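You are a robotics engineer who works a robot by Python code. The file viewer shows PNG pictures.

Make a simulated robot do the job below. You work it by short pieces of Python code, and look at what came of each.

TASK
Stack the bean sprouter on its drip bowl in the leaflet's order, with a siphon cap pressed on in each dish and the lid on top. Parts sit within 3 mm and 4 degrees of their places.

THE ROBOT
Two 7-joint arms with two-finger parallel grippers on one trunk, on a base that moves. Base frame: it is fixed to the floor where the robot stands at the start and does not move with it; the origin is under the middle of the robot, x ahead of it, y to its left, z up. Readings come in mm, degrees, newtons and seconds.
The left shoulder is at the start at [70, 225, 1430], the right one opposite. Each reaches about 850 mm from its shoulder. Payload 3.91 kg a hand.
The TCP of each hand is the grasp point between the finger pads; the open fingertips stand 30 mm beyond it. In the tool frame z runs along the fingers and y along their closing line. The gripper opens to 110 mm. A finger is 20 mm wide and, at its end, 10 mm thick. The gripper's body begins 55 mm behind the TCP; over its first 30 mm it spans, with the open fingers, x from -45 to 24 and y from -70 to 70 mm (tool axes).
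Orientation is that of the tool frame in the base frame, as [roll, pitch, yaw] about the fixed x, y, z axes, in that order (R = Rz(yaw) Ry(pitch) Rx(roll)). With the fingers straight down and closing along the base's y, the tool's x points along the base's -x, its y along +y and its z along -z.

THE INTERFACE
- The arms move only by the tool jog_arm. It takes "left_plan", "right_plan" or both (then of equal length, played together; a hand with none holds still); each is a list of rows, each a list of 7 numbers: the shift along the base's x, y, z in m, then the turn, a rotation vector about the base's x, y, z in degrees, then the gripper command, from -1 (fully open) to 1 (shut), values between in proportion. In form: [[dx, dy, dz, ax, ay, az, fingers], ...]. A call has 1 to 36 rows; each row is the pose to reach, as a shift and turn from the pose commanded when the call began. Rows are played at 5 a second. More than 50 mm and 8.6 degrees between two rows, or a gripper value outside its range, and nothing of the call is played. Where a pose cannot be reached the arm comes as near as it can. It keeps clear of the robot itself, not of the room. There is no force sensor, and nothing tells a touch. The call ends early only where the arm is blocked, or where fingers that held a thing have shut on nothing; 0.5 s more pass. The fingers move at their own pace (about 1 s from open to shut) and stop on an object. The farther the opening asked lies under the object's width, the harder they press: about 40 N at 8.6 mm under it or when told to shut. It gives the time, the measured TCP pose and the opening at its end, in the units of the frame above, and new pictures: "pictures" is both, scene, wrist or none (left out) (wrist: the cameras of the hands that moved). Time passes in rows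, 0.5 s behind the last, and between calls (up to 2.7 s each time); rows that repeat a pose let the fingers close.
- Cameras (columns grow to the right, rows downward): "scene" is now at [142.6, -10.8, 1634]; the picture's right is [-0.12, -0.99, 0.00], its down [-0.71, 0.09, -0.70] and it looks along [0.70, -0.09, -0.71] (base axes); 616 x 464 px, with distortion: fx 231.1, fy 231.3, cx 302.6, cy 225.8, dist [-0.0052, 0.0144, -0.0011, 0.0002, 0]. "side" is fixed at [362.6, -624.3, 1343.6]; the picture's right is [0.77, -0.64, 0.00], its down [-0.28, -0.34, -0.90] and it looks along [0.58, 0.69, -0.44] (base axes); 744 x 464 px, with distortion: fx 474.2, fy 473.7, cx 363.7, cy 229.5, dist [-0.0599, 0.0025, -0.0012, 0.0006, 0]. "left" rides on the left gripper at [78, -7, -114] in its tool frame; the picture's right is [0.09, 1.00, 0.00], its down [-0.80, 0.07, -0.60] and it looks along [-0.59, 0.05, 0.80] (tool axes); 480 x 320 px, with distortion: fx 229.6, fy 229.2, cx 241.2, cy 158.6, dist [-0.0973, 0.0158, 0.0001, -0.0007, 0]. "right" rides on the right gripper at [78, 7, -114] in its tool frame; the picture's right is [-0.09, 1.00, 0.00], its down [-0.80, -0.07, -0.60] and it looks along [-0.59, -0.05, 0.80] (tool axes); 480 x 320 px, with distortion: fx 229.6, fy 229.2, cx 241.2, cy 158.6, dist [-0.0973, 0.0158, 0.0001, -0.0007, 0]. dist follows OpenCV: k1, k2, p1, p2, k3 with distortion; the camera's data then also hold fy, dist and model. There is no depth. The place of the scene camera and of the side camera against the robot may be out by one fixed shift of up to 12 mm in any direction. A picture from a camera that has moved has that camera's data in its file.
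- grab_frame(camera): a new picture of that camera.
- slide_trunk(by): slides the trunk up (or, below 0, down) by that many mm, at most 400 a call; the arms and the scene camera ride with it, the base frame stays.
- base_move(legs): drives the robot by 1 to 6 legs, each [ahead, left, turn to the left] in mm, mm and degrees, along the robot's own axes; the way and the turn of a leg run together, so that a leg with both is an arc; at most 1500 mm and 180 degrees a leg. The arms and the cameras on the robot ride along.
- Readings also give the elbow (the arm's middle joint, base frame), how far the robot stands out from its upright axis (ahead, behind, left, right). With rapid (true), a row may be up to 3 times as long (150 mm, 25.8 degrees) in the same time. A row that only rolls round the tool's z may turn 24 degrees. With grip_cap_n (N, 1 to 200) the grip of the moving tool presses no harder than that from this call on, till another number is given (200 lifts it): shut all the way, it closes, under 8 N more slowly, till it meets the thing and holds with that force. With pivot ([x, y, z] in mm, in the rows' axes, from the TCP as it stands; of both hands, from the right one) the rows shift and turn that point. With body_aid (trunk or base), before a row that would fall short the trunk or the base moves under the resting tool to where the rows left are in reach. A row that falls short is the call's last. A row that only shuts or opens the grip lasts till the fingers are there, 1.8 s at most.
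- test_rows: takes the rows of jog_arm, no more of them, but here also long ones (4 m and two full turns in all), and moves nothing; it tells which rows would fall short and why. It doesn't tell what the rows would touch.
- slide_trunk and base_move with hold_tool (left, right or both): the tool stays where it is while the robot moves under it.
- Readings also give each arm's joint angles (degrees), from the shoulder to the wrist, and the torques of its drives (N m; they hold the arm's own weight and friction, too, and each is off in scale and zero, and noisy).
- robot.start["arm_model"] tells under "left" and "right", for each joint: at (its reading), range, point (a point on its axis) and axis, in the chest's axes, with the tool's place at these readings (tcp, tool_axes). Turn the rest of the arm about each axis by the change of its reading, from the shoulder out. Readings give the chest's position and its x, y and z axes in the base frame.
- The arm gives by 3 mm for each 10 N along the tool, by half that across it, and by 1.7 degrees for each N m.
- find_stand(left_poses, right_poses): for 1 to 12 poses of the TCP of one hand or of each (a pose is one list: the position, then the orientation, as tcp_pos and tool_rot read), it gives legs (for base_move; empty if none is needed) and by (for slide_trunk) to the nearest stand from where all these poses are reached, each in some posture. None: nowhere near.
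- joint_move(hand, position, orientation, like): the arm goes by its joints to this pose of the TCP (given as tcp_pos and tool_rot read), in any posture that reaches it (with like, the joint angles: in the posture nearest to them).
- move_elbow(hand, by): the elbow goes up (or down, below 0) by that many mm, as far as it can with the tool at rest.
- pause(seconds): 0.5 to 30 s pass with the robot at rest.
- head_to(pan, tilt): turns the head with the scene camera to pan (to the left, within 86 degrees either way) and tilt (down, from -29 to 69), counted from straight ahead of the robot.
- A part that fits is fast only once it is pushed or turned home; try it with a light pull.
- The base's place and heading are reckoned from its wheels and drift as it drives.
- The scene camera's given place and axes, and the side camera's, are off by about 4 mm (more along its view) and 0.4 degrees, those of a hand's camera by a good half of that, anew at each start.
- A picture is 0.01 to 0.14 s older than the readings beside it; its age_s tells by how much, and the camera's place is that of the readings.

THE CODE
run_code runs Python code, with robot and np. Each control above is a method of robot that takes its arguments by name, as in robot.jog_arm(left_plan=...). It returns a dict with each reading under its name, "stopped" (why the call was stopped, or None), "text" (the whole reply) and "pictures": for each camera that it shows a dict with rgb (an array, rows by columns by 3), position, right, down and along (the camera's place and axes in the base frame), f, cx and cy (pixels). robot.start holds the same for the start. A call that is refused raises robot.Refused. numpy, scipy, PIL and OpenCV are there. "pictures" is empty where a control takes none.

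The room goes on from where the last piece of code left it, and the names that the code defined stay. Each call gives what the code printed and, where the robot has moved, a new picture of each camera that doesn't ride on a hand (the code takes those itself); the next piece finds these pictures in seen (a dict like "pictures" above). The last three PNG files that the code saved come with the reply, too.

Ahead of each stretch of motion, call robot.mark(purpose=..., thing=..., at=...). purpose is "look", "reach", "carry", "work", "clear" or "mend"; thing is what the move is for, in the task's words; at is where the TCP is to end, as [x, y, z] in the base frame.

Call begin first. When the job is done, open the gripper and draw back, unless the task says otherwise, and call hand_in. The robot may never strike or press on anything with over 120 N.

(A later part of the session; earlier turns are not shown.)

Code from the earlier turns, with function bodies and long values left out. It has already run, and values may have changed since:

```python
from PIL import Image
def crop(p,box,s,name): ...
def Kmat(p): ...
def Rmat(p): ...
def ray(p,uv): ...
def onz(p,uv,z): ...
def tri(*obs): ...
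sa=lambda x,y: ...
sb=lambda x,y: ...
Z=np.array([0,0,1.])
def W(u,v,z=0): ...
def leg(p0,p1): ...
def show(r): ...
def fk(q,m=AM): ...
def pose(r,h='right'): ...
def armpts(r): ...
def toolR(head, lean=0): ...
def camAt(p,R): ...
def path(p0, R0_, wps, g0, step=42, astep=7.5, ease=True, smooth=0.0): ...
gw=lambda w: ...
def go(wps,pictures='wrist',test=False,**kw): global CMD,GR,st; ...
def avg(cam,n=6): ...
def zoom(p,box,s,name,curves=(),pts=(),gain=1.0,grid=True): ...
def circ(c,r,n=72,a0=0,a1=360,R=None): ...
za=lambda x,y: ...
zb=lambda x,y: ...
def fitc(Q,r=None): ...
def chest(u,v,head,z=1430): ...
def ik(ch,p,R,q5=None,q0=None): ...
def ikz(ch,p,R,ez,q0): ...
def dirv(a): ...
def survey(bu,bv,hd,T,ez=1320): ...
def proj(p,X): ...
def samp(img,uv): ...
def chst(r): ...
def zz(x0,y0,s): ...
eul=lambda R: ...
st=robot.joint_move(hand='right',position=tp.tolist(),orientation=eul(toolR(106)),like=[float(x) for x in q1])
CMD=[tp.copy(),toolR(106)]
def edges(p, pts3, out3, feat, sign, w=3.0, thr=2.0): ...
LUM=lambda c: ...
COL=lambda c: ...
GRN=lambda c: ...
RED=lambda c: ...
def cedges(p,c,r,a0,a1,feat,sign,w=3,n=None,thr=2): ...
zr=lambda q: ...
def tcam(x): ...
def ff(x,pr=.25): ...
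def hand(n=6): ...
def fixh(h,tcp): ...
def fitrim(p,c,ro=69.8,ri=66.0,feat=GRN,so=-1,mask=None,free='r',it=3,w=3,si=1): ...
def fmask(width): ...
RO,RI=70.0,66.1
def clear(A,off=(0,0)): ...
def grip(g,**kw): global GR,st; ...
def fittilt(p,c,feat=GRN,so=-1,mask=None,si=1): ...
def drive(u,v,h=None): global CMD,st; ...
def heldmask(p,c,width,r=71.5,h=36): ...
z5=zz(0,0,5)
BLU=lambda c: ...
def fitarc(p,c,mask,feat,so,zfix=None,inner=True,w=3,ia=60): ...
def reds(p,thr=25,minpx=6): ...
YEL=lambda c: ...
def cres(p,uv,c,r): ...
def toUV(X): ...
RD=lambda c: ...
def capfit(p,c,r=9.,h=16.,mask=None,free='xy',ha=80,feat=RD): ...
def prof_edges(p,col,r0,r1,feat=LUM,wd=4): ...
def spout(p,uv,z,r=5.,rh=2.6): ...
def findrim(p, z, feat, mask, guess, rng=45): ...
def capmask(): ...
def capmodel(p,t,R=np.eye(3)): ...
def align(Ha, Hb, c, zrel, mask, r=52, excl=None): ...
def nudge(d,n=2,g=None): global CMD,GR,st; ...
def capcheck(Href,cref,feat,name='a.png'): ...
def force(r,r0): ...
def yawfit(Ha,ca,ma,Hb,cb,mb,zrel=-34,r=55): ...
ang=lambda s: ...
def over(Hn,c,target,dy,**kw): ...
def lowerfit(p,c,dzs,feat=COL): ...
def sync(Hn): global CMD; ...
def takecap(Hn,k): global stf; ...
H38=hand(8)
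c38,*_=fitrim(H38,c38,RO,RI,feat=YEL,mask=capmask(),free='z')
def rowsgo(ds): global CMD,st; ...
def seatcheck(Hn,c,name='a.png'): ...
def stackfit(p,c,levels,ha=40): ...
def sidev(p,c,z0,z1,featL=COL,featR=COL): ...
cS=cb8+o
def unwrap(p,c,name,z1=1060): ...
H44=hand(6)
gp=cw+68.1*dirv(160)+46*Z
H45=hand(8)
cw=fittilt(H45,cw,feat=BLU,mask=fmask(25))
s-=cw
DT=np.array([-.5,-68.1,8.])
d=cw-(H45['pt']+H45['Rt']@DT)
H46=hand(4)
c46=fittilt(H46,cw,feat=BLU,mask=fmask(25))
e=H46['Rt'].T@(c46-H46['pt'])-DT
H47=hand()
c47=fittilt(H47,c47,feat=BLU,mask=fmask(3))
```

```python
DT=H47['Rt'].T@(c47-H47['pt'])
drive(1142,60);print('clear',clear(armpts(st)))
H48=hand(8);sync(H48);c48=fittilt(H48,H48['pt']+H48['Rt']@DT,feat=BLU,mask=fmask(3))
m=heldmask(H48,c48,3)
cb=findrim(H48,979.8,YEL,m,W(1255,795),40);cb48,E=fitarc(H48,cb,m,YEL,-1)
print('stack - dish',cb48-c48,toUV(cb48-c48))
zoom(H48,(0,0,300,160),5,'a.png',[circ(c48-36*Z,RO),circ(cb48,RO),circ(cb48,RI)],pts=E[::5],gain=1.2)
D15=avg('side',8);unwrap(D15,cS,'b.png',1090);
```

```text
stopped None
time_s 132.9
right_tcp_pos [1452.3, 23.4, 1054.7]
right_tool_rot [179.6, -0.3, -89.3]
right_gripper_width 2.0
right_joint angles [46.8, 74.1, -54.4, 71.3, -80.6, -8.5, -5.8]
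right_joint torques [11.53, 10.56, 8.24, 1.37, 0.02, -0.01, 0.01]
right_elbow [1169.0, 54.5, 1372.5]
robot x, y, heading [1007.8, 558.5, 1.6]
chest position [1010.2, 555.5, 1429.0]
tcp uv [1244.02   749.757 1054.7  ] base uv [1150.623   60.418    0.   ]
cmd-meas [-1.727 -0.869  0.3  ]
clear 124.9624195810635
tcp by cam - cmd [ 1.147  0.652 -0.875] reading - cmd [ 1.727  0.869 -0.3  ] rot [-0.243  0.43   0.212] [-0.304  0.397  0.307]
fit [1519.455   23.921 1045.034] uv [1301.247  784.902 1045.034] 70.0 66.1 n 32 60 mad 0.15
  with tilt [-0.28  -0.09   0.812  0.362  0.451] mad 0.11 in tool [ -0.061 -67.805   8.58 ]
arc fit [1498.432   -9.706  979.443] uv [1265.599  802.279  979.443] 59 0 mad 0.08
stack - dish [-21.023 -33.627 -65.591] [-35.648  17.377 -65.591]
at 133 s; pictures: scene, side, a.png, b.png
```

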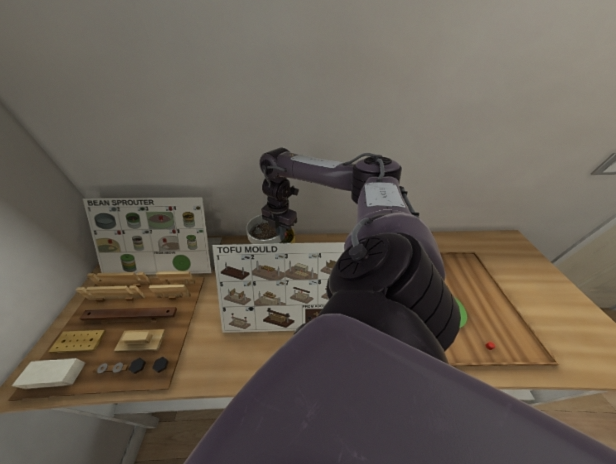

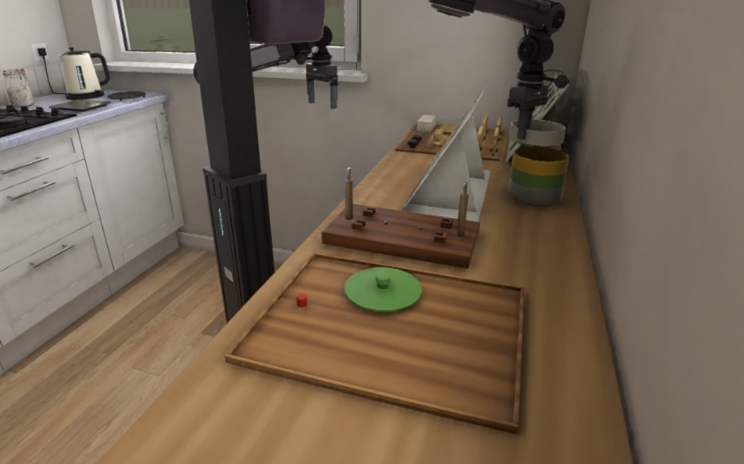

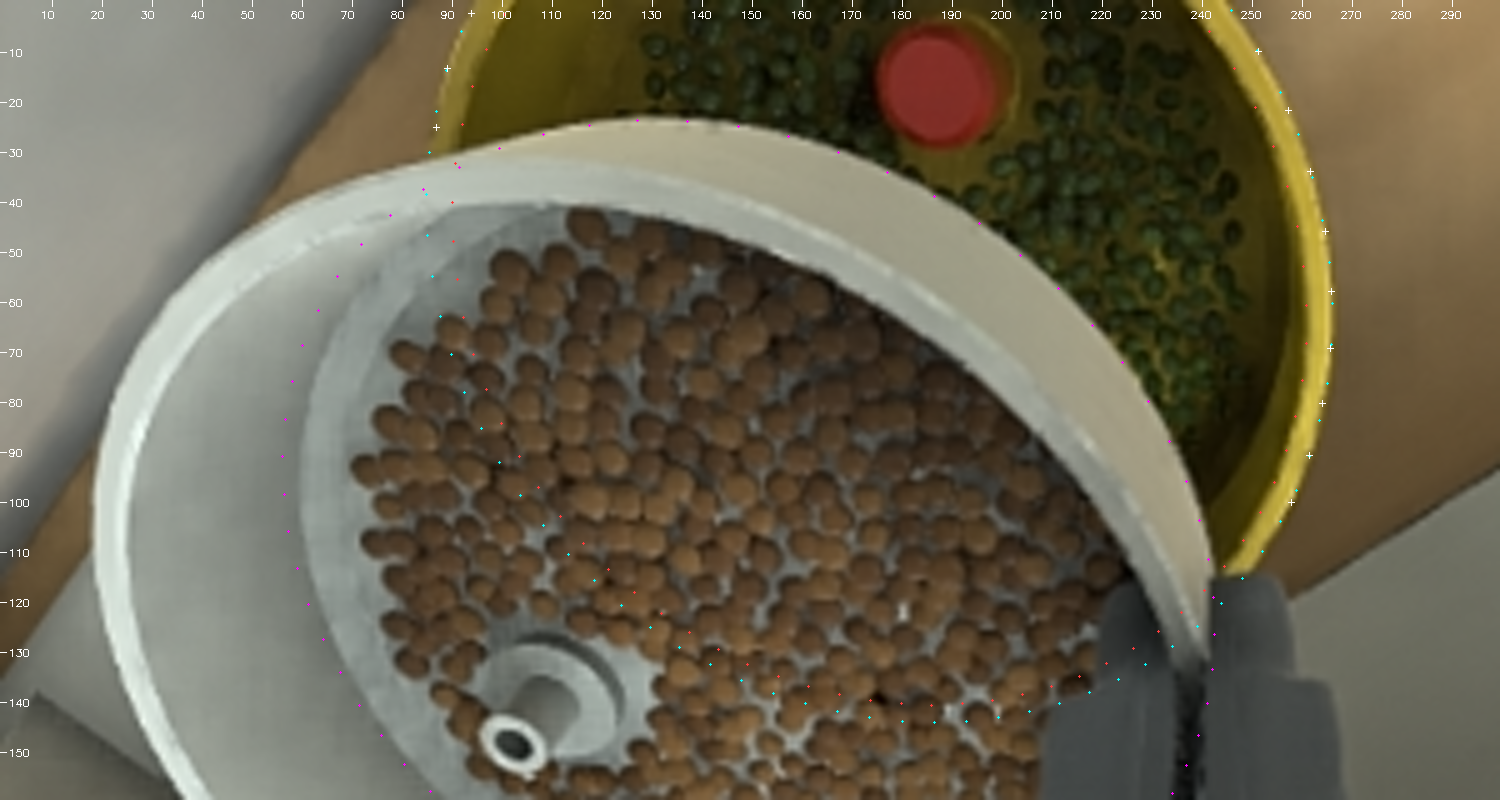

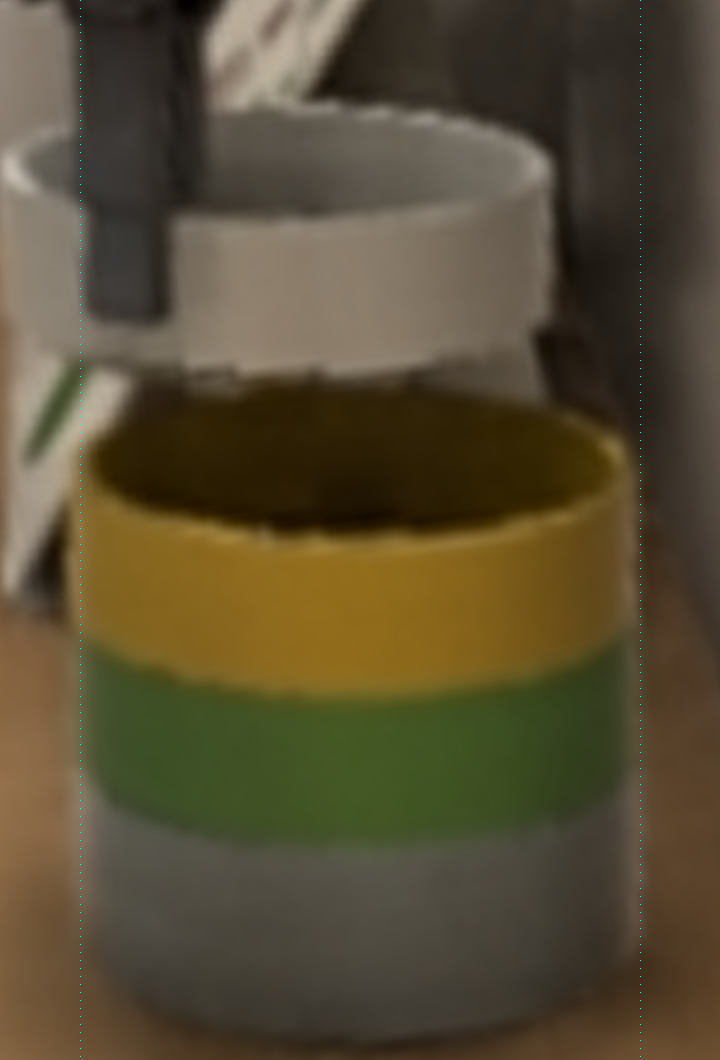

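```python
aY=250.06+yawfit(H38,c38,capmask(),H48,cb48,m)
s,_=spout(H48,z5((513,745)),c48[2]-21);aW=ang(s-c48);dy=aY+120-360-aW;print(aY,aW,dy)
assert abs(dy)<8
over(H48,c48,cb48+48.5*Z+[0,-.9,0],dy,step=15);show(st)
H49=hand(8);c49=fittilt(H49,H49['pt']+H49['Rt']@DT,feat=BLU,mask=fmask(3))
print('own');stackfit(H49,c49,[(-36,COL,0)],30)
print('stack, from the dish axis');stackfit(H49,np.r_[c49[:2],cb48[2]],[(-36,GRN,1),(-72,GRN,-1),(-118,LUM,-1)],30);print(cb48-c49)
zoom(H49,(60,0,280,140),6,'a.png',[circ(c49-36*Z,RO),circ(cb48,RO),circ(cb48-36*Z,RO),circ(cb48-118*Z,RO)],gain=1.2)
D16=avg('side',8);unwrap(D16,cS,'b.png',1090);
```

```text
yaw -0.2 0.38
spout [1554.156   31.029 1024.034] 4.98 2.68 36 35 0.03
249.86 11.575592360410022 -1.7155923604100085
stopped None
time_s 134.2
right_tcp_pos [1428.8, -9.6, 1037.6]
right_tool_rot [179.7, -0.1, -91.1]
right_gripper_width 2.0
right_joint angles [42.9, 76.9, -55.2, 68.9, -76.0, -5.0, -9.0]
right_joint torques [10.75, 11.98, 8.06, 1.11, 0.01, -0.17, 0.05]
right_elbow [1158.0, 48.3, 1374.9]
robot x, y, heading [1007.9, 558.5, 1.6]
chest position [1009.6, 555.1, 1430.0]
tcp uv [1206.604  765.29  1037.6  ] base uv [1150.708   60.471    0.   ]
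tcp by cam - cmd [-3.123  0.001  1.244] reading - cmd [-2.195 -0.393  0.278] rot [-0.131  0.403 -0.021] [-0.094  0.302 -0.036]
fit [1495.602  -10.456 1029.317] uv [1262.801  801.416 1029.317] 70.0 66.1 n 39 59 mad 0.14
  with tilt [-0.096 -0.063  0.523  0.394  0.268] mad 0.12 in tool [ -0.055 -67.804   8.775]
own
   edge -36 [-0.272  0.124] uv [-0.165 -0.249] 59 0.11
stack, from the dish axis
   edge -36 [2.549 0.843] uv [2.608 0.636] 60 0.05
   edge -72 [ 2.402 -1.177] uv [1.413 2.271] 60 0.08
   edge -118 [ 2.345 -1.204] uv [1.35  2.264] 60 0.03
[  2.83    0.751 -49.874]
at 134 s; pictures: scene, side, a.png, b.png
```

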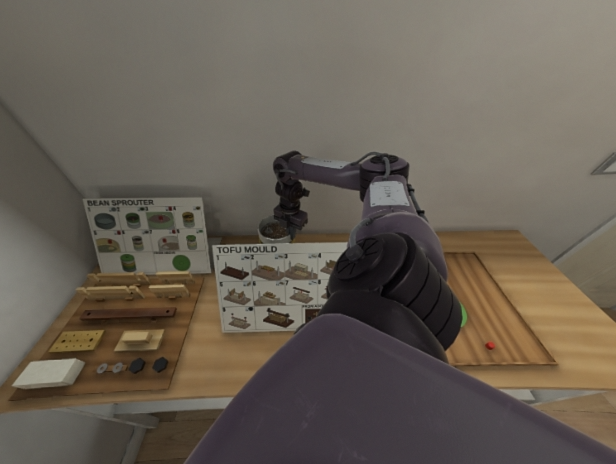

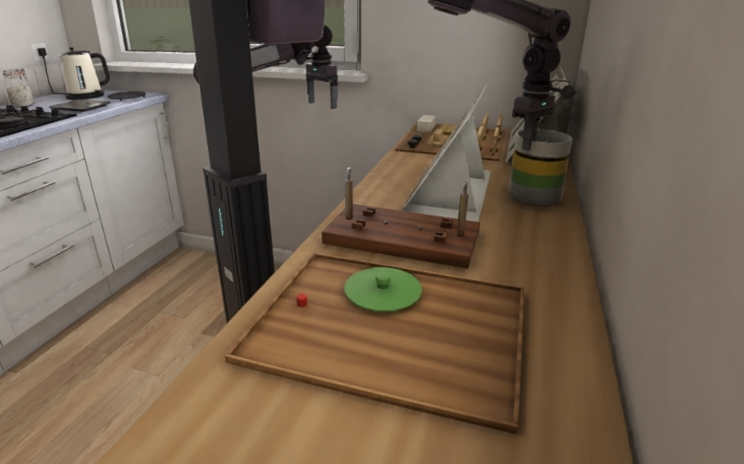

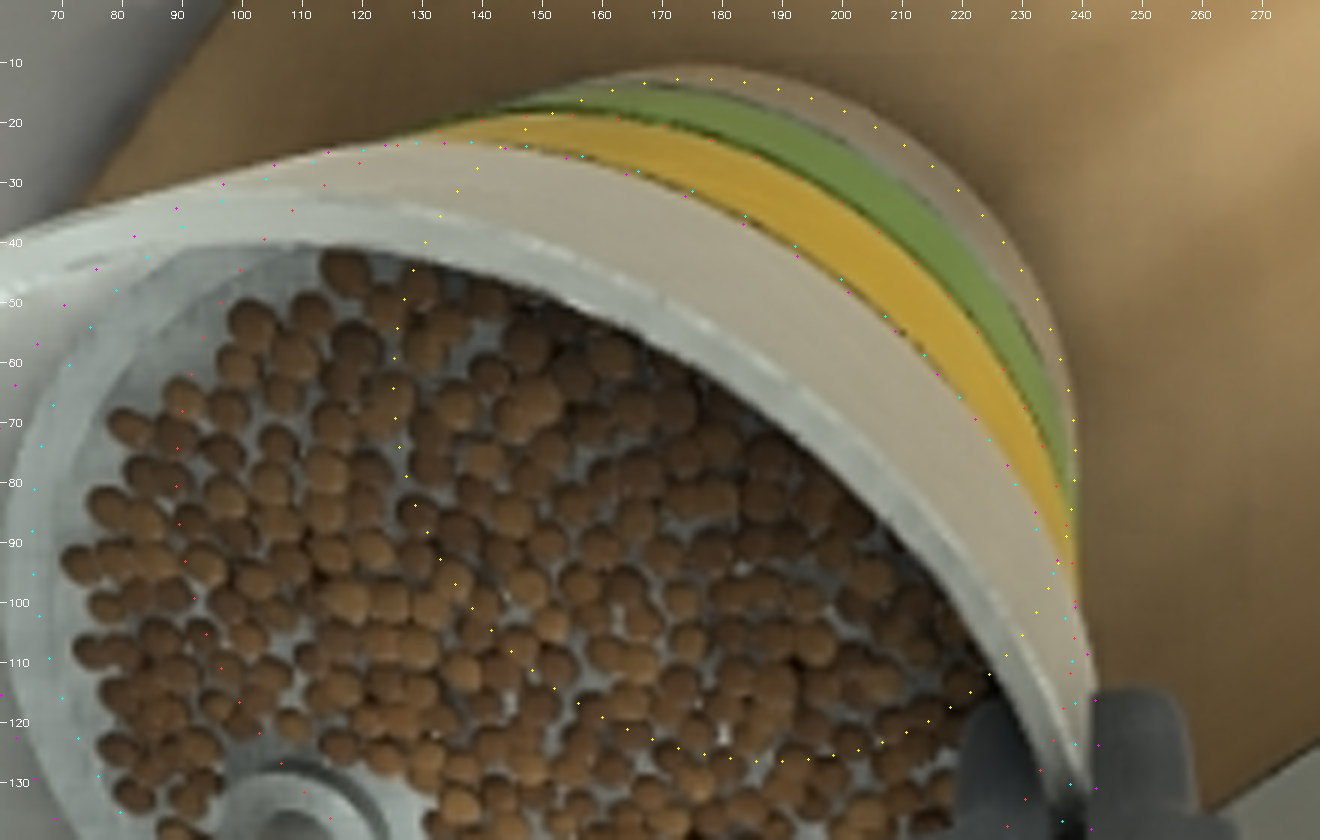

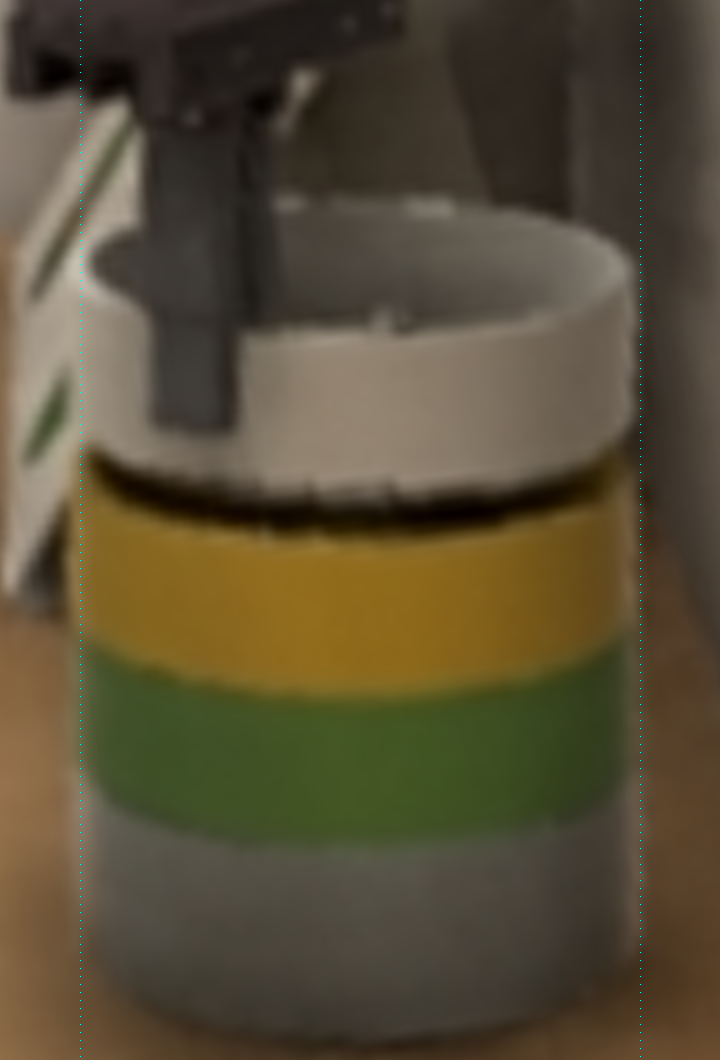

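```python
stf=st
rowsgo([[1.6,-.2,-3],[2.8,-.3,-6]])
def dishcheck():
    Hn=hand(8);c=fittilt(Hn,Hn['pt']+Hn['Rt']@DT,feat=BLU,mask=fmask(3))
    print('own');stackfit(Hn,c,[(-36,COL,0)],30)
    print('stack, from the dish axis');stackfit(Hn,np.r_[c[:2],cb48[2]],[(-36,GRN,1),(-72,GRN,-1),(-118,LUM,-1)],30);print(cb48-c)
    zoom(Hn,(60,0,280,140),6,'a.png',[circ(c-36*Z,RO),circ(np.r_[c[:2],cb48[2]]-36*Z,RO)],gain=1.2);return Hn,c
H50,c50=dishcheck()
```

```text
F [-0.234 -0.402  0.471] w 2.0
tcp by cam - cmd [-1.133 -0.458  0.185] reading - cmd [-1.395 -1.493 -0.822] rot [-0.105  0.349 -0.081] [-0.094  0.302 -0.036]
fit [1500.254  -11.292 1022.539] uv [1266.304  804.59  1022.539] 70.0 66.1 n 35 59 mad 0.14
  with tilt [-0.24  -0.081  0.815  0.44   0.406] mad 0.1 in tool [ -0.041 -67.658   8.558]
own
   edge -36 [-0.079 -0.009] uv [-0.072 -0.035] 60 0.09
stack, from the dish axis
   edge -36 [-0.972  1.786] uv [ 0.122 -2.029] 60 0.03
   edge -72 [-1.206 -0.076] uv [-1.063 -0.574] 60 0.07
   edge -118 [-1.16  -0.073] uv [-1.022 -0.553] 60 0.05
[ -1.823   1.586 -43.097]
at 135 s; pictures: scene, side, a.png
```

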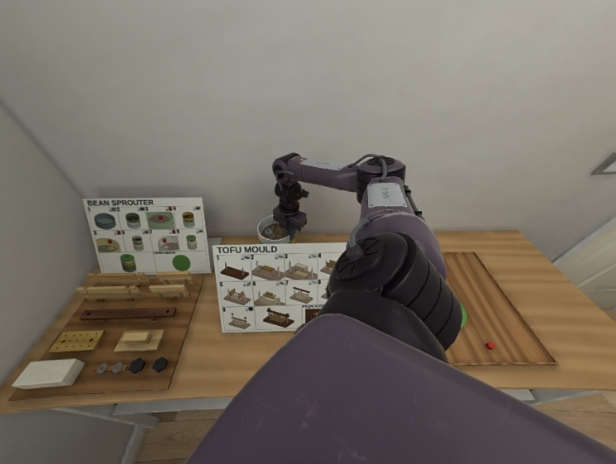

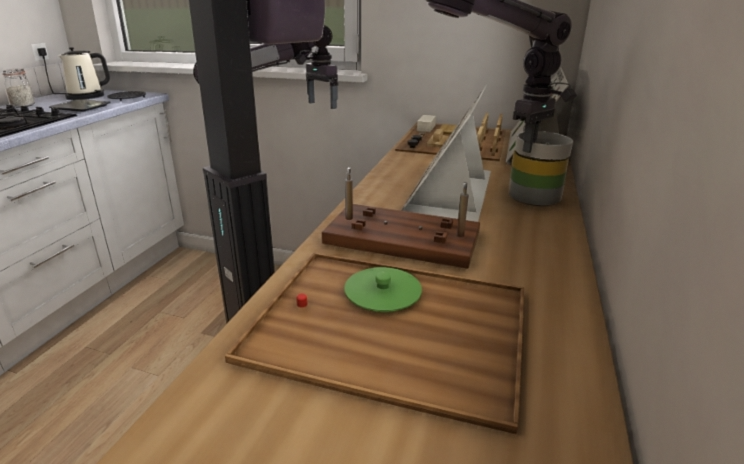

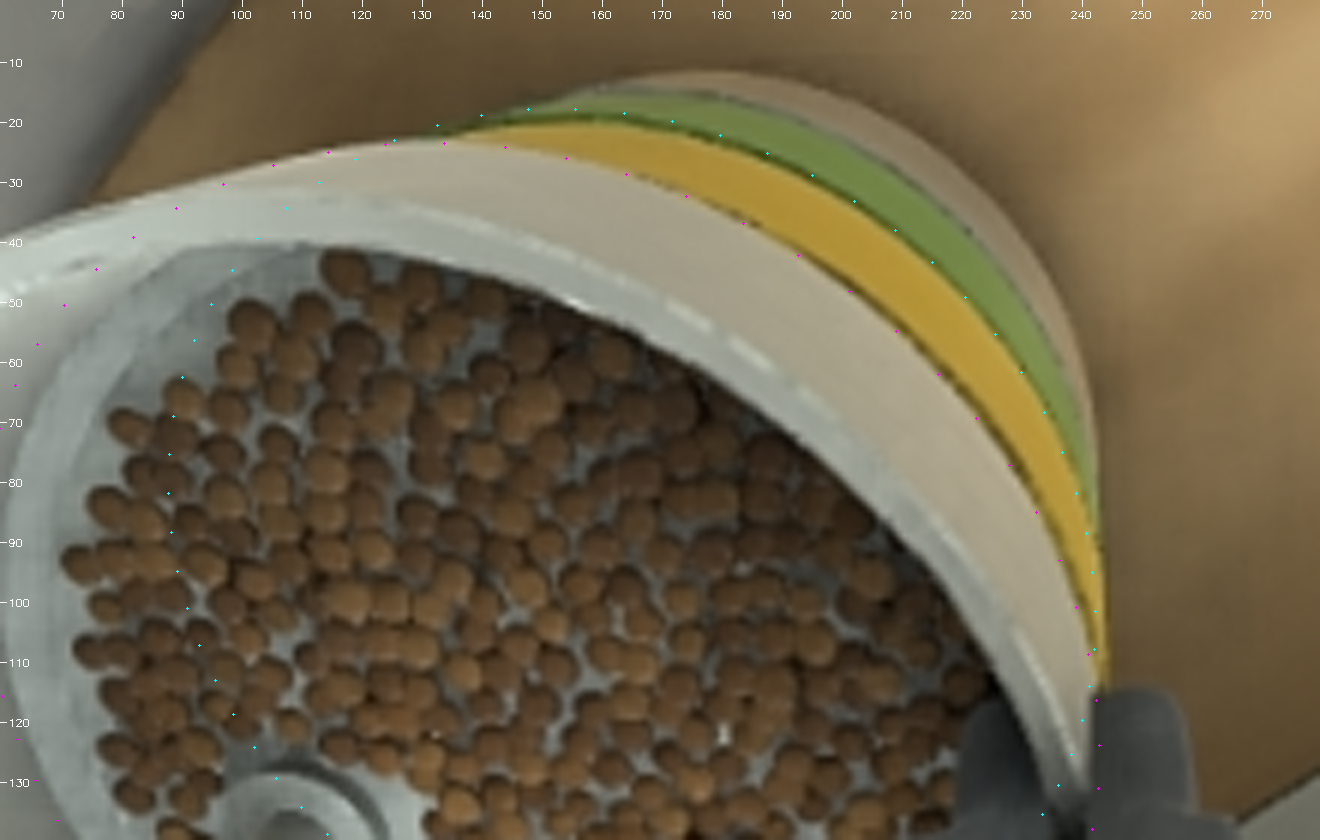

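```python
rowsgo([[-.5,.55,-2.5],[-.5,.55,-5],[-.5,.55,-7.6]])
H51,c51=dishcheck()
D17=avg('side',8);unwrap(D17,cS,'b.png',1090);
```

```text
F [ 0.785 -0.565  1.239] w 1.9
tcp by cam - cmd [-1.545  1.37  -0.302] reading - cmd [-0.995  0.157 -0.222] rot [-0.122  0.107 -0.011] [-0.196  0.204  0.064]
fit [1498.976   -8.916 1015.536] uv [1266.479  801.897 1015.536] 70.0 66.1 n 42 60 mad 0.13
  with tilt [ 0.618  0.015 -0.766  0.301 -0.306] mad 0.09 in tool [  0.05  -67.253   7.761]
own
   edge -36 [ 0.353 -0.012] uv [0.293 0.197] 60 0.07
stack, from the dish axis
   edge -36 [-0.216 -0.107] uv [-0.24  -0.023] 60 0.05
   edge -72 [-0.454 -1.972] uv [-1.43   1.432] 60 0.08
   edge -118 [-0.428 -1.947] uv [-1.395  1.424] 60 0.05
[ -0.544  -0.79  -36.094]
at 136 s; pictures: scene, side, a.png, b.png
```

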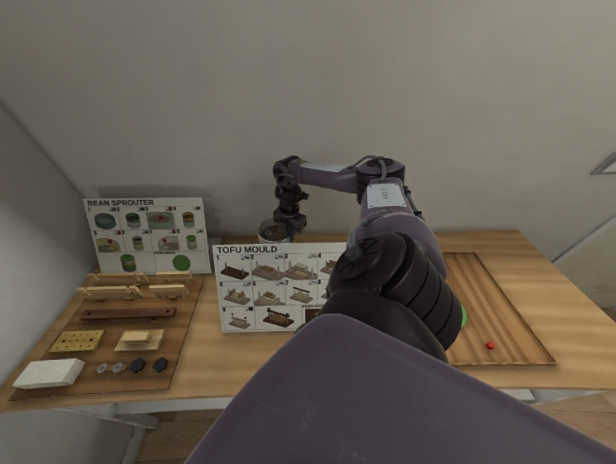

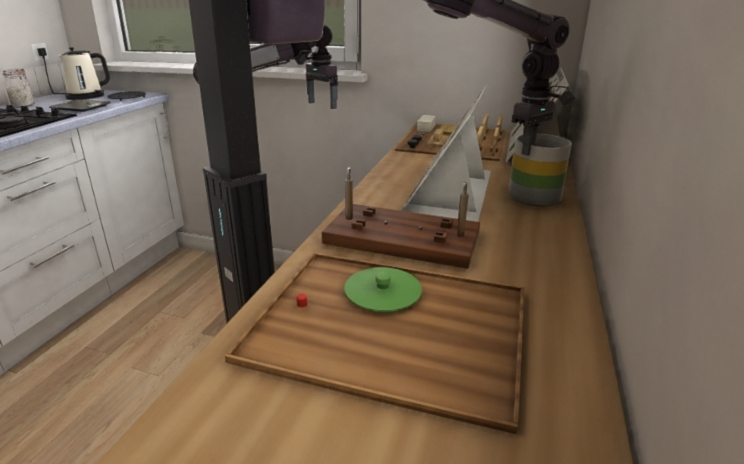

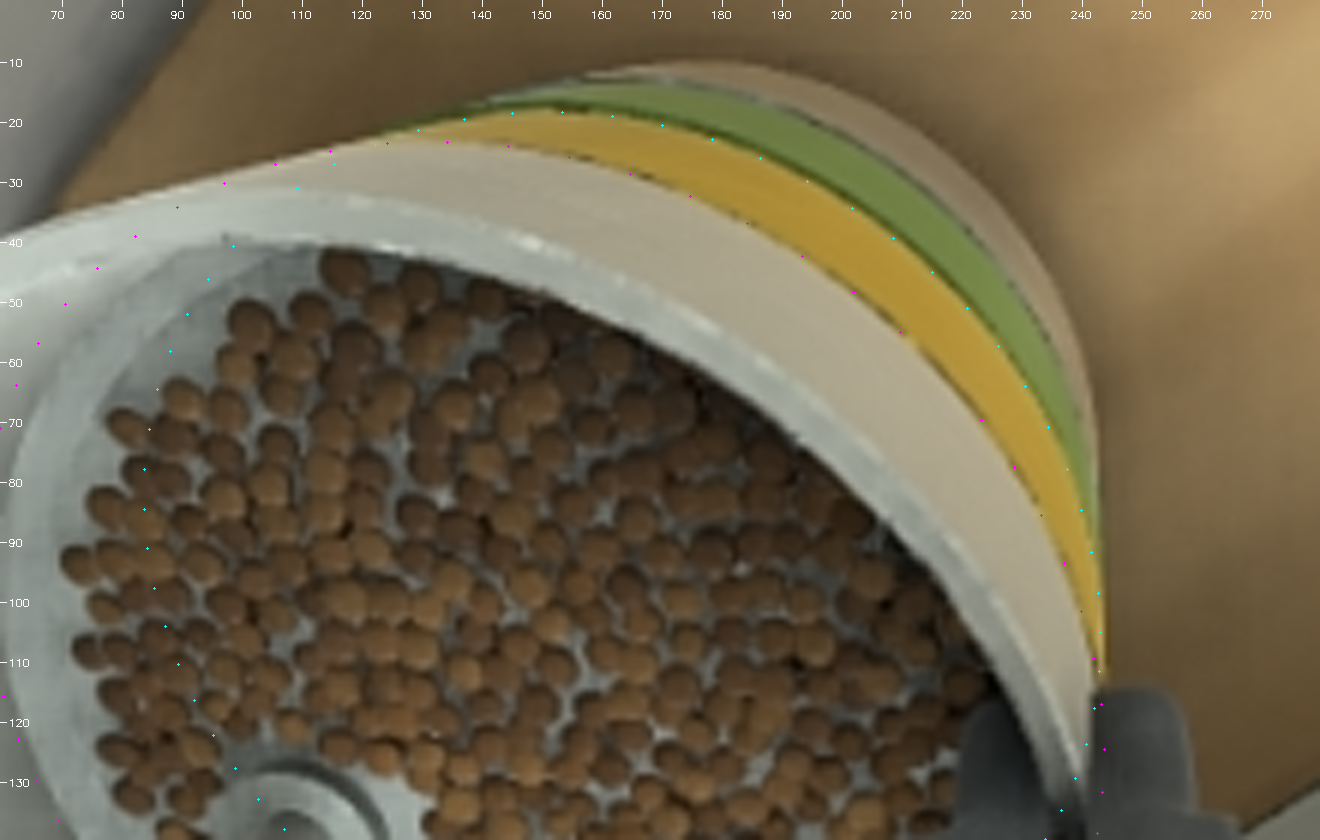

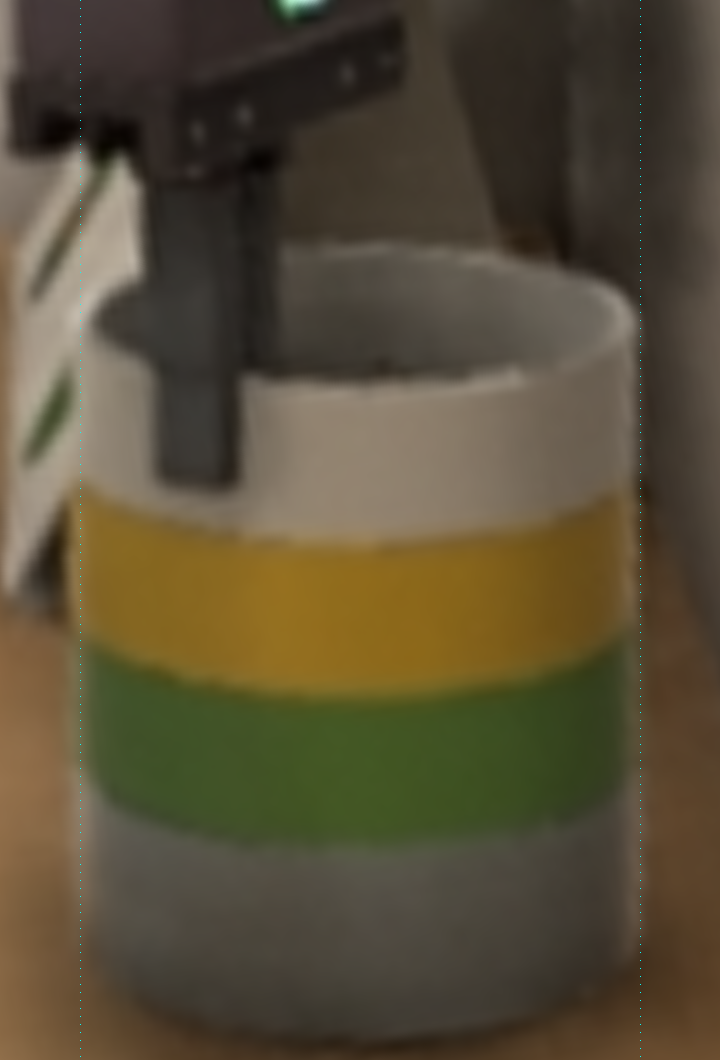

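```python
robot.mark(purpose='clear',thing='white dish',at=(CMD[0]+[0,0,44]).tolist())
grip(gw(20))
go([(CMD[0]+[0,0,27],CMD[1],gw(20)),(CMD[0]+[0,0,44],CMD[1],gw(34))],step=22);show(st)
H52=hand(8);c52=fittilt(H52,c51,feat=BLU,mask=fmask(34))
s,_=spout(H52,proj(H52,c52+36*dirv(10)-21*Z),c52[2]-21);print(ang(s-c52),np.linalg.norm((s-c52)[:2]));SPW=s-c52
LEV=[(-36,YEL,1),(-72,GRN,1),(-108,GRN,-1),(-154,LUM,-1)]
stackfit(H52,c52,LEV,30)
zoom(H52,(0,0,300,210),5,'a.png',[circ(c52,RO),circ(c52-36*Z,RO)],gain=1.2)
```

```text
width 20.2 None
stopped None
time_s 138.3
right_tcp_pos [1433.4, -10.9, 1066.8]
right_tool_rot [179.7, -0.2, -91.0]
right_gripper_width 33.8
right_joint angles [45.7, 77.9, -53.4, 69.9, -80.6, -5.8, -8.5]
right_joint torques [10.32, 10.39, 7.74, 0.79, -0.1, -0.07, -0.03]
right_elbow [1153.0, 47.7, 1384.0]
robot x, y, heading [1007.8, 558.5, 1.6]
chest position [1009.3, 555.3, 1430.0]
tcp uv [1209.816  768.83  1066.8  ] base uv [1150.623   60.418    0.   ]
tcp by cam - cmd [-1.298 -0.763  0.098] reading - cmd [ 0.105 -1.943 -0.922] rot [-0.094  0.372  0.081] [-0.195  0.304  0.063]
fit [1499.014   -9.616 1016.367] uv [1266.14   802.511 1016.367] 70.0 66.1 n 94 96 mad 0.11
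  with tilt [ 0.058 -0.038 -0.071  0.211  0.003] mad 0.11 in tool [ -1.344 -67.335  51.017]
spout [1534.157   -3.523  995.367] 4.98 2.62 36 36 0.05
9.837052942678966 35.668033713496996
   edge -36 [ 0.107 -0.176] uv [-0.003  0.206] 60 0.12
   edge -72 [-0.515  0.347] uv [-0.253 -0.567] 60 0.07
   edge -108 [-0.754 -1.485] uv [-1.426  0.86 ] 60 0.04
   edge -154 [-0.802 -1.44 ] uv [-1.443  0.796] 60 0.04
at 138 s; pictures: scene, side, a.png
```

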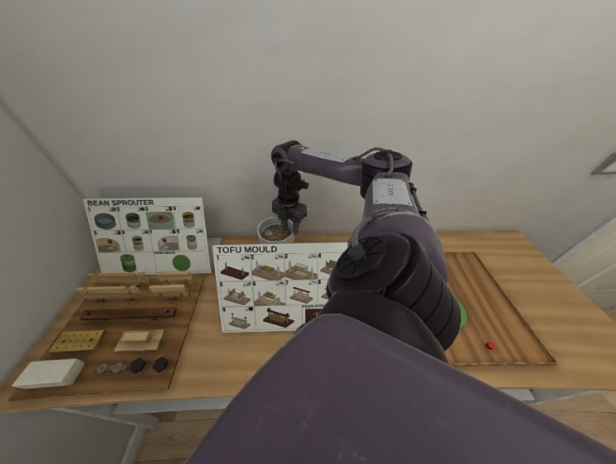

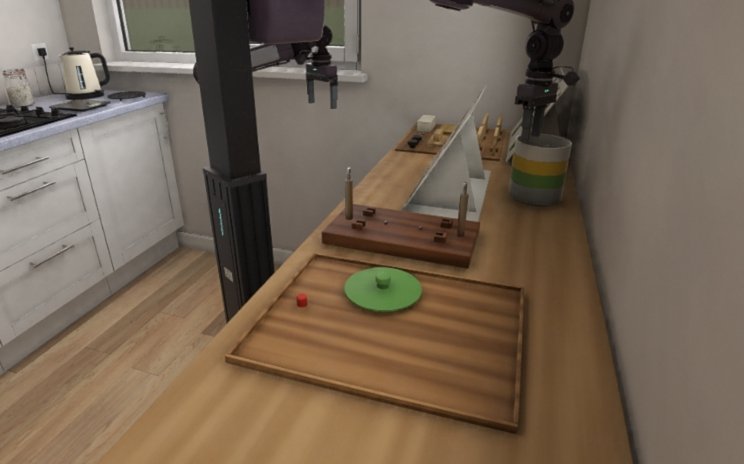

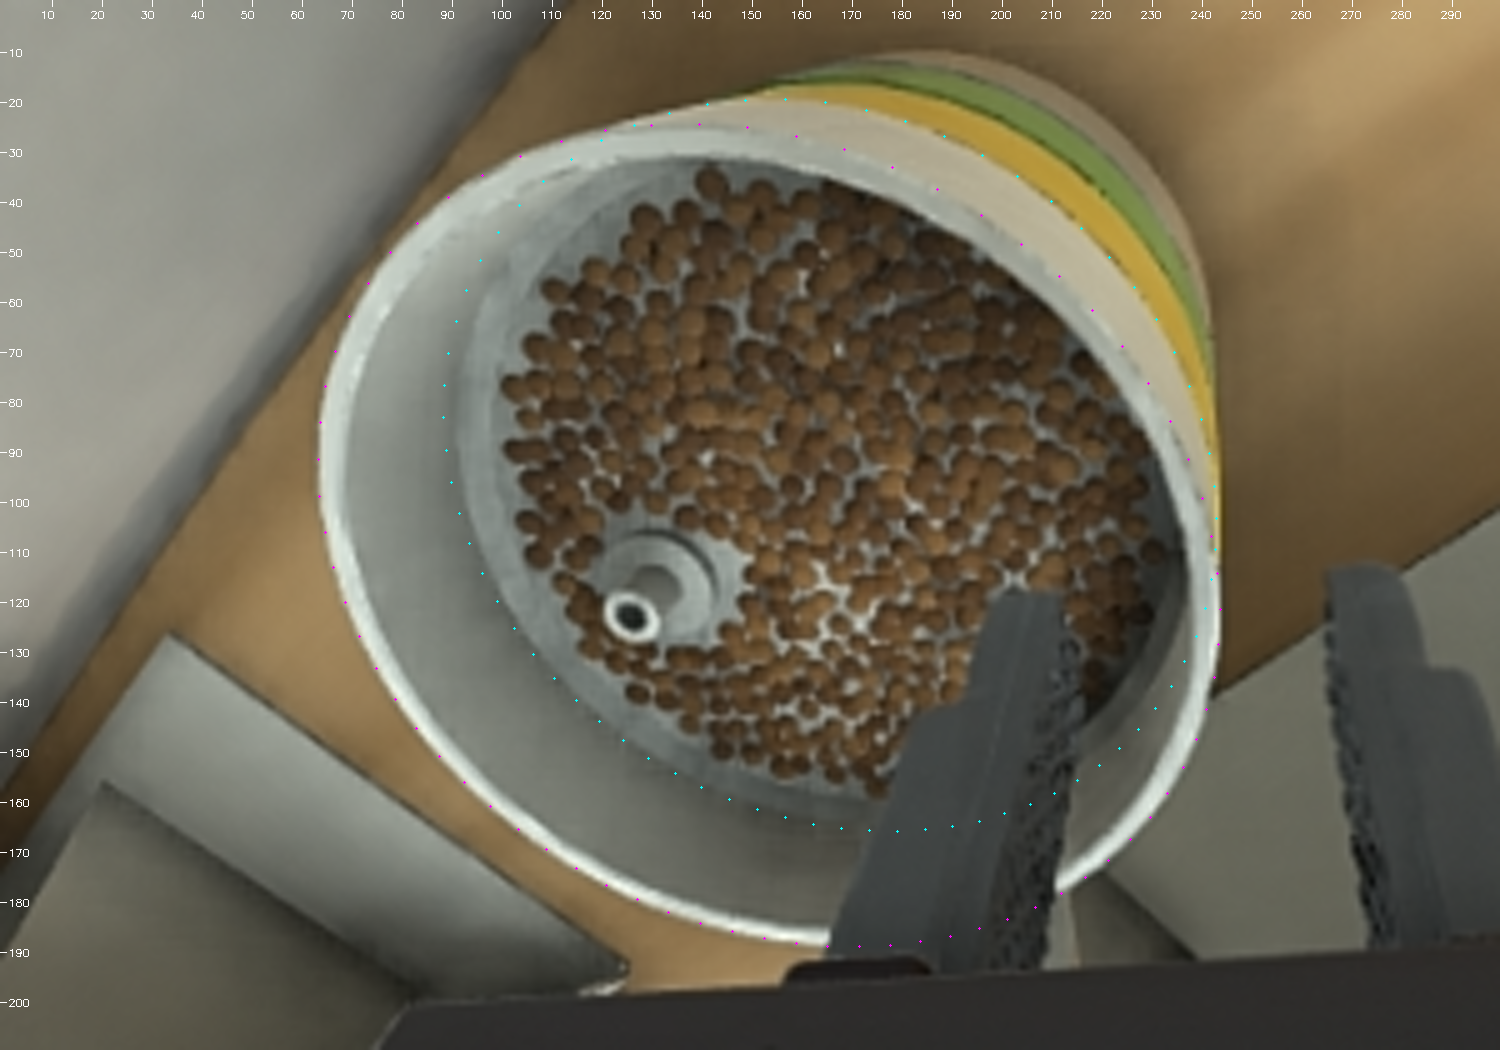

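```python
robot.mark(purpose='reach',thing='siphon cap',at=W(590,400,900).tolist())
drive(370,36)
H53=hand(6);sync(H53)
S6=avg('scene',4)
for c_,n in reds(S6): print(c_,n,toUV(onz(S6,c_,875)))
```

```text
stopped None
time_s 142.3
right_tcp_pos [761.3, -400.1, 1067.3]
right_tool_rot [179.7, -0.1, -91.2]
right_gripper_width 33.8
right_joint angles [45.8, 77.8, -53.4, 70.0, -80.8, -6.0, -8.4]
right_joint torques [10.68, 10.01, 7.86, 0.89, -0.03, -0.08, 0.0]
right_elbow [486.4, -342.1, 1386.6]
robot x, y, heading [336.3, 169.0, 1.4]
chest position [339.8, 164.0, 1429.4]
tcp uv [ 433.598  742.732 1067.3  ] base uv [374.755  34.892   0.   ]
cmd-meas [ 0.23  -1.852  0.422]
tcp by cam - cmd [0.023 1.109 1.349] reading - cmd [-0.23   1.852 -0.422] rot [-0.075  0.177 -0.107] [-0.093  0.302  0.093]
[239.079 348.816] 38 [597.992 410.658 875.   ]
at 142 s; pictures: scene, side
```

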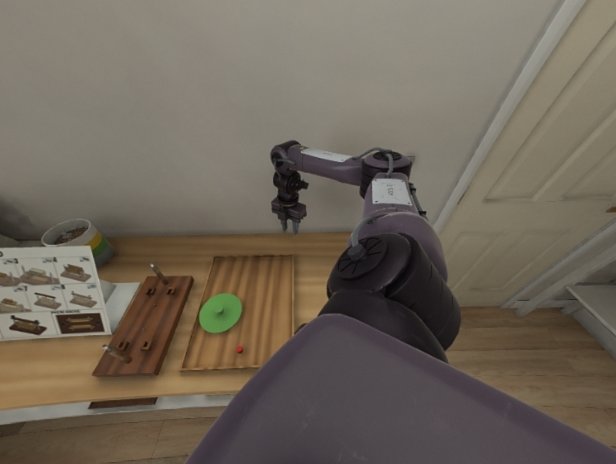

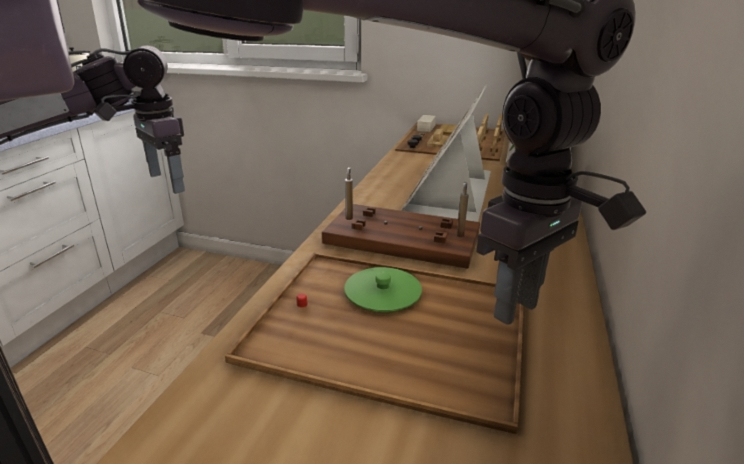

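```python
go([(W(596.5,402.5,928),toolR(45),gw(34))]);show(st)
H54=hand(8)
ks=[capfit(H54,onz(H54,c_,874)-9*Z,free='rh')[0] for c_,n in reds(H54,minpx=200)]
zoom(H54,(0,0,480,220),3,'a.png',[circ(k,9,20) for k in ks],gain=1.2)
```

```text
stopped None
time_s 145.5
right_tcp_pos [722.0, -25.1, 928.3]
right_tool_rot [179.5, -0.5, -135.1]
right_gripper_width 33.8
right_joint angles [33.2, 45.6, -62.1, 96.8, -75.8, -37.5, 83.1]
right_joint torques [11.57, 4.28, 6.53, 4.81, -0.09, 0.0, -0.06]
right_elbow [553.1, -250.6, 1249.1]
robot x, y, heading [336.8, 169.3, 1.4]
chest position [342.7, 169.5, 1428.3]
tcp uv [598.99  403.888 928.3  ] base uv [375.338  34.902   0.   ]
tcp by cam - cmd [1.709 0.229 0.234] reading - cmd [2.847 0.143 0.3  ] rot [0.086 0.619 0.009] [ 0.001  0.707 -0.102]
cap [717.807 -26.748 865.   ] uv [594.561 403.063 865.   ] r 8.89 h 16.24 30 30 mad 0.08 tool [ 2.971  0.384 63.26 ]
at 146 s; pictures: scene, side, a.png
```

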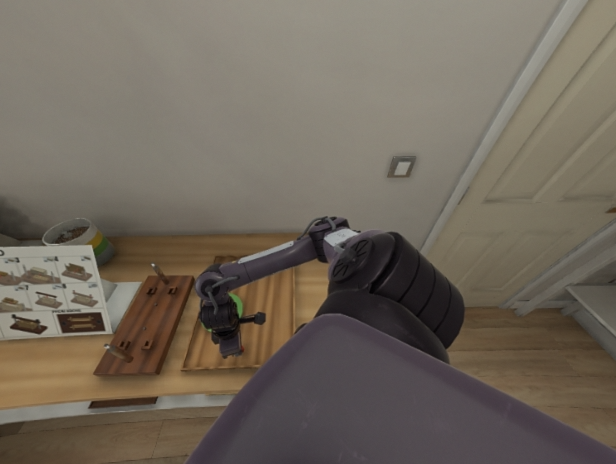

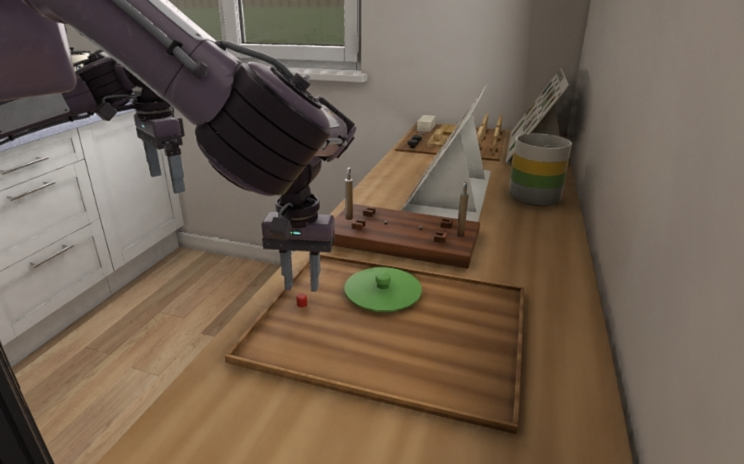

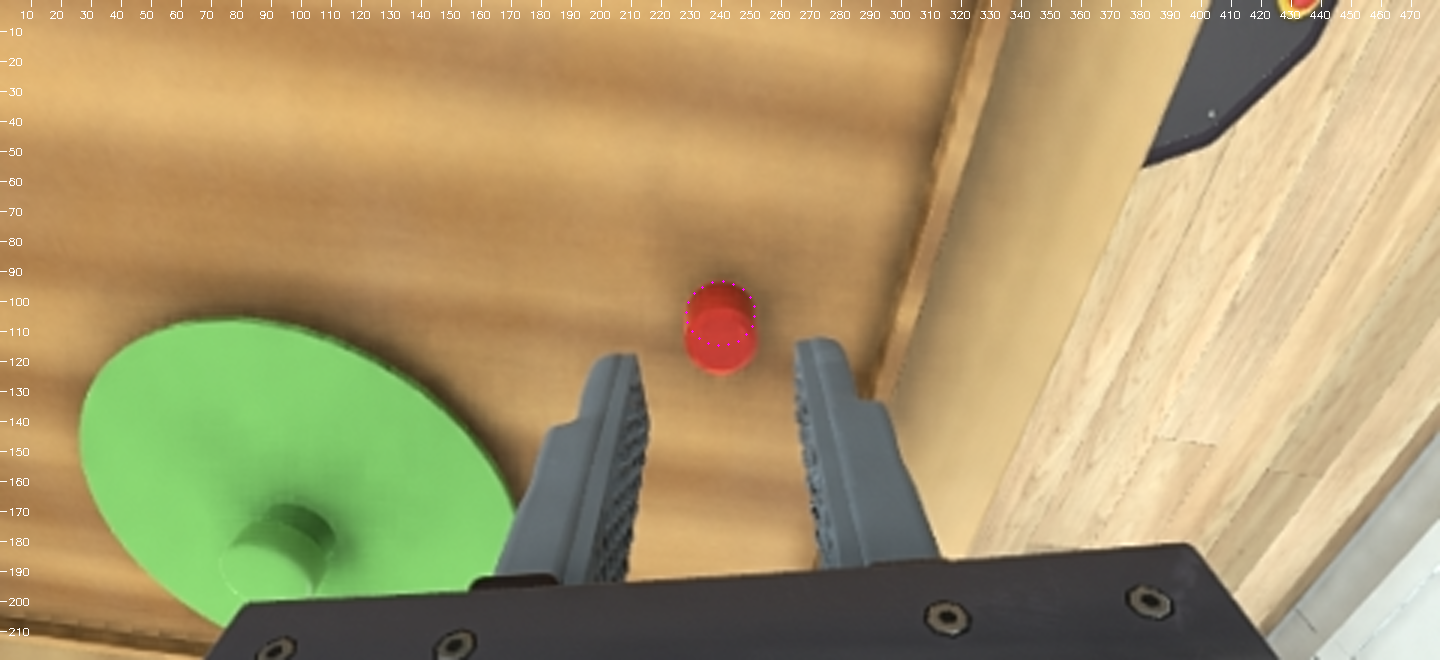

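```python
H55,t55=takecap(H54,ks[0])
robot.mark(purpose='carry',thing='siphon cap',at=W(1295,812,1018).tolist())
go([(CMD[0]+W(0,15,40),toolR(45),1.),(W(422,752,1074),toolR(45),1.)],smooth=.8);show(st)
H56=hand(8);print('clear at B',clear(armpts(st)+[870,0,0]))
KT=np.array([t55[0],-.1,t55[2]])
Image.fromarray(np.hstack([zoom(Hh,(218,102,262,158),11,None,capmodel(Hh,KT),gain=1.5) for Hh in (H55,H56)])).save('a.png')
```

```text
F [-0.338 -0.004  1.586]
tcp by cam - cmd [ 2.01   1.501 -0.297] reading - cmd [ 0.327  0.729 -0.364] rot [0.199 0.682 0.069] [0.141 0.707 0.098]
cap [719.276 -26.072 865.   ] uv [596.164 403.268 865.   ] r 9.0 h 16.0 30 30 mad 0.24 tool [-0.379 -1.316 34.154]
width 17.0 None
stopped None
time_s 151.0
right_tcp_pos [758.2, -414.6, 1072.8]
right_tool_rot [179.7, -0.5, -134.9]
right_gripper_width 17.0
right_joint angles [41.3, 78.1, -46.5, 67.8, -82.8, -6.8, 32.1]
right_joint torques [9.72, 11.89, 7.59, 0.98, -0.05, -0.13, 0.0]
right_elbow [482.5, -340.7, 1377.6]
robot x, y, heading [336.8, 169.3, 1.4]
chest position [342.5, 166.7, 1427.5]
tcp uv [ 423.286  753.386 1072.8  ] base uv [375.338  34.902   0.   ]
tcp by cam - cmd [1.023 0.642 0.938] reading - cmd [ 1.824 -0.494 -1.2  ] rot [-0.038  0.509  0.103] [-0.142  0.566  0.099]
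clear at B 127.8066429133422
at 151 s; pictures: scene, side, a.png
```

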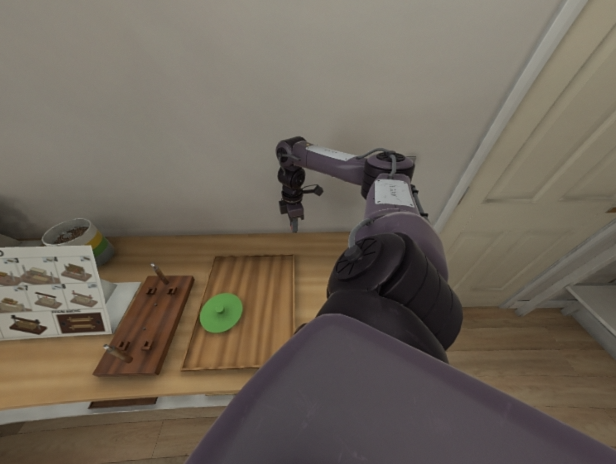

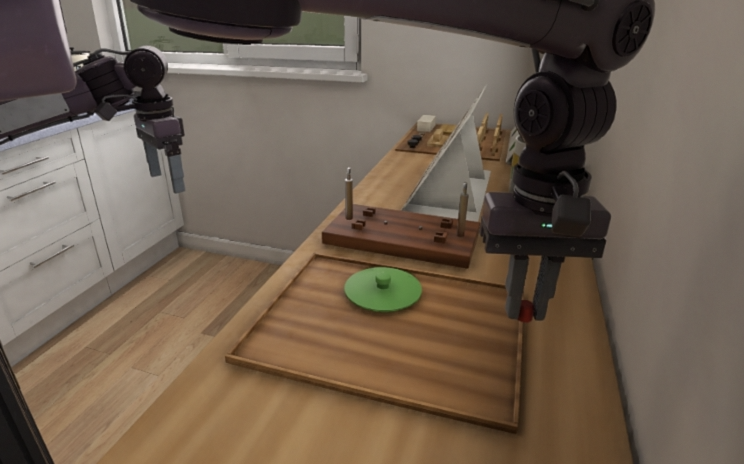

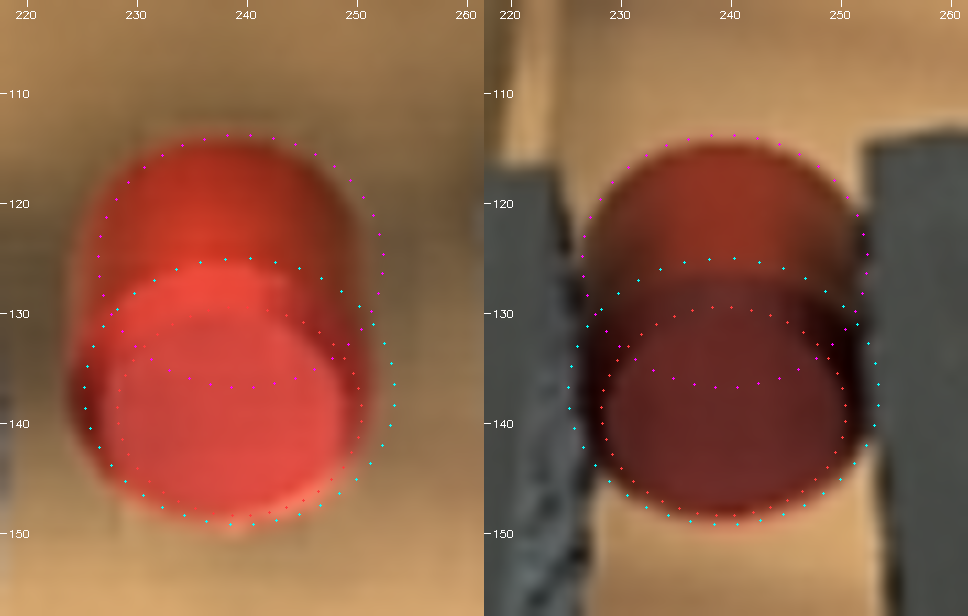

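```python
KT=np.array([-1.1,-.1,34.8])
drive(1240,54);print('clear',clear(armpts(st)))
H57=hand(8);sync(H57)
c57=findrim(H57,1016,BLU,capmask(),W(1264,800),54);c57,*_=fitrim(H57,c57,RO,RI,feat=BLU,mask=capmask(),free='z')
s57=c57+SPW
zoom(H57,(0,0,380,200),4,'a.png',[circ(c57,RO),circ(s57,5,24)],gain=1.2)
print(toUV(s57),toUV(s57-H57['pt']))
```

```text
stopped None
time_s 156.1
right_tcp_pos [1474.5, 23.4, 1073.7]
right_tool_rot [179.7, -0.2, -136.1]
right_gripper_width 16.9
right_joint angles [41.2, 78.1, -46.5, 67.7, -82.6, -6.6, 32.0]
right_joint torques [10.44, 11.02, 7.78, 0.89, -0.18, -0.14, 0.04]
right_elbow [1200.9, 102.0, 1380.6]
robot x, y, heading [1071.3, 614.2, 0.5]
chest position [1071.2, 613.5, 1427.7]
tcp uv [1262.847  761.522 1073.7  ] base uv [1233.99    46.831    0.   ]
cmd-meas [-1.009  1.21   0.3  ]
clear 135.96833125401443
tcp by cam - cmd [ 2.023 -0.344 -0.937] reading - cmd [ 1.009 -1.21  -0.3  ] rot [0.016 0.426 0.028] [0.078 0.352 0.034]
fit [1485.293   -1.015 1014.753] uv [1259.062  787.946 1014.753] 70.0 66.1 n 82 84 mad 0.16
[1292.095  801.402  993.753] [ 27.929  40.077 -79.31 ]
at 156 s; pictures: scene, side, a.png
```

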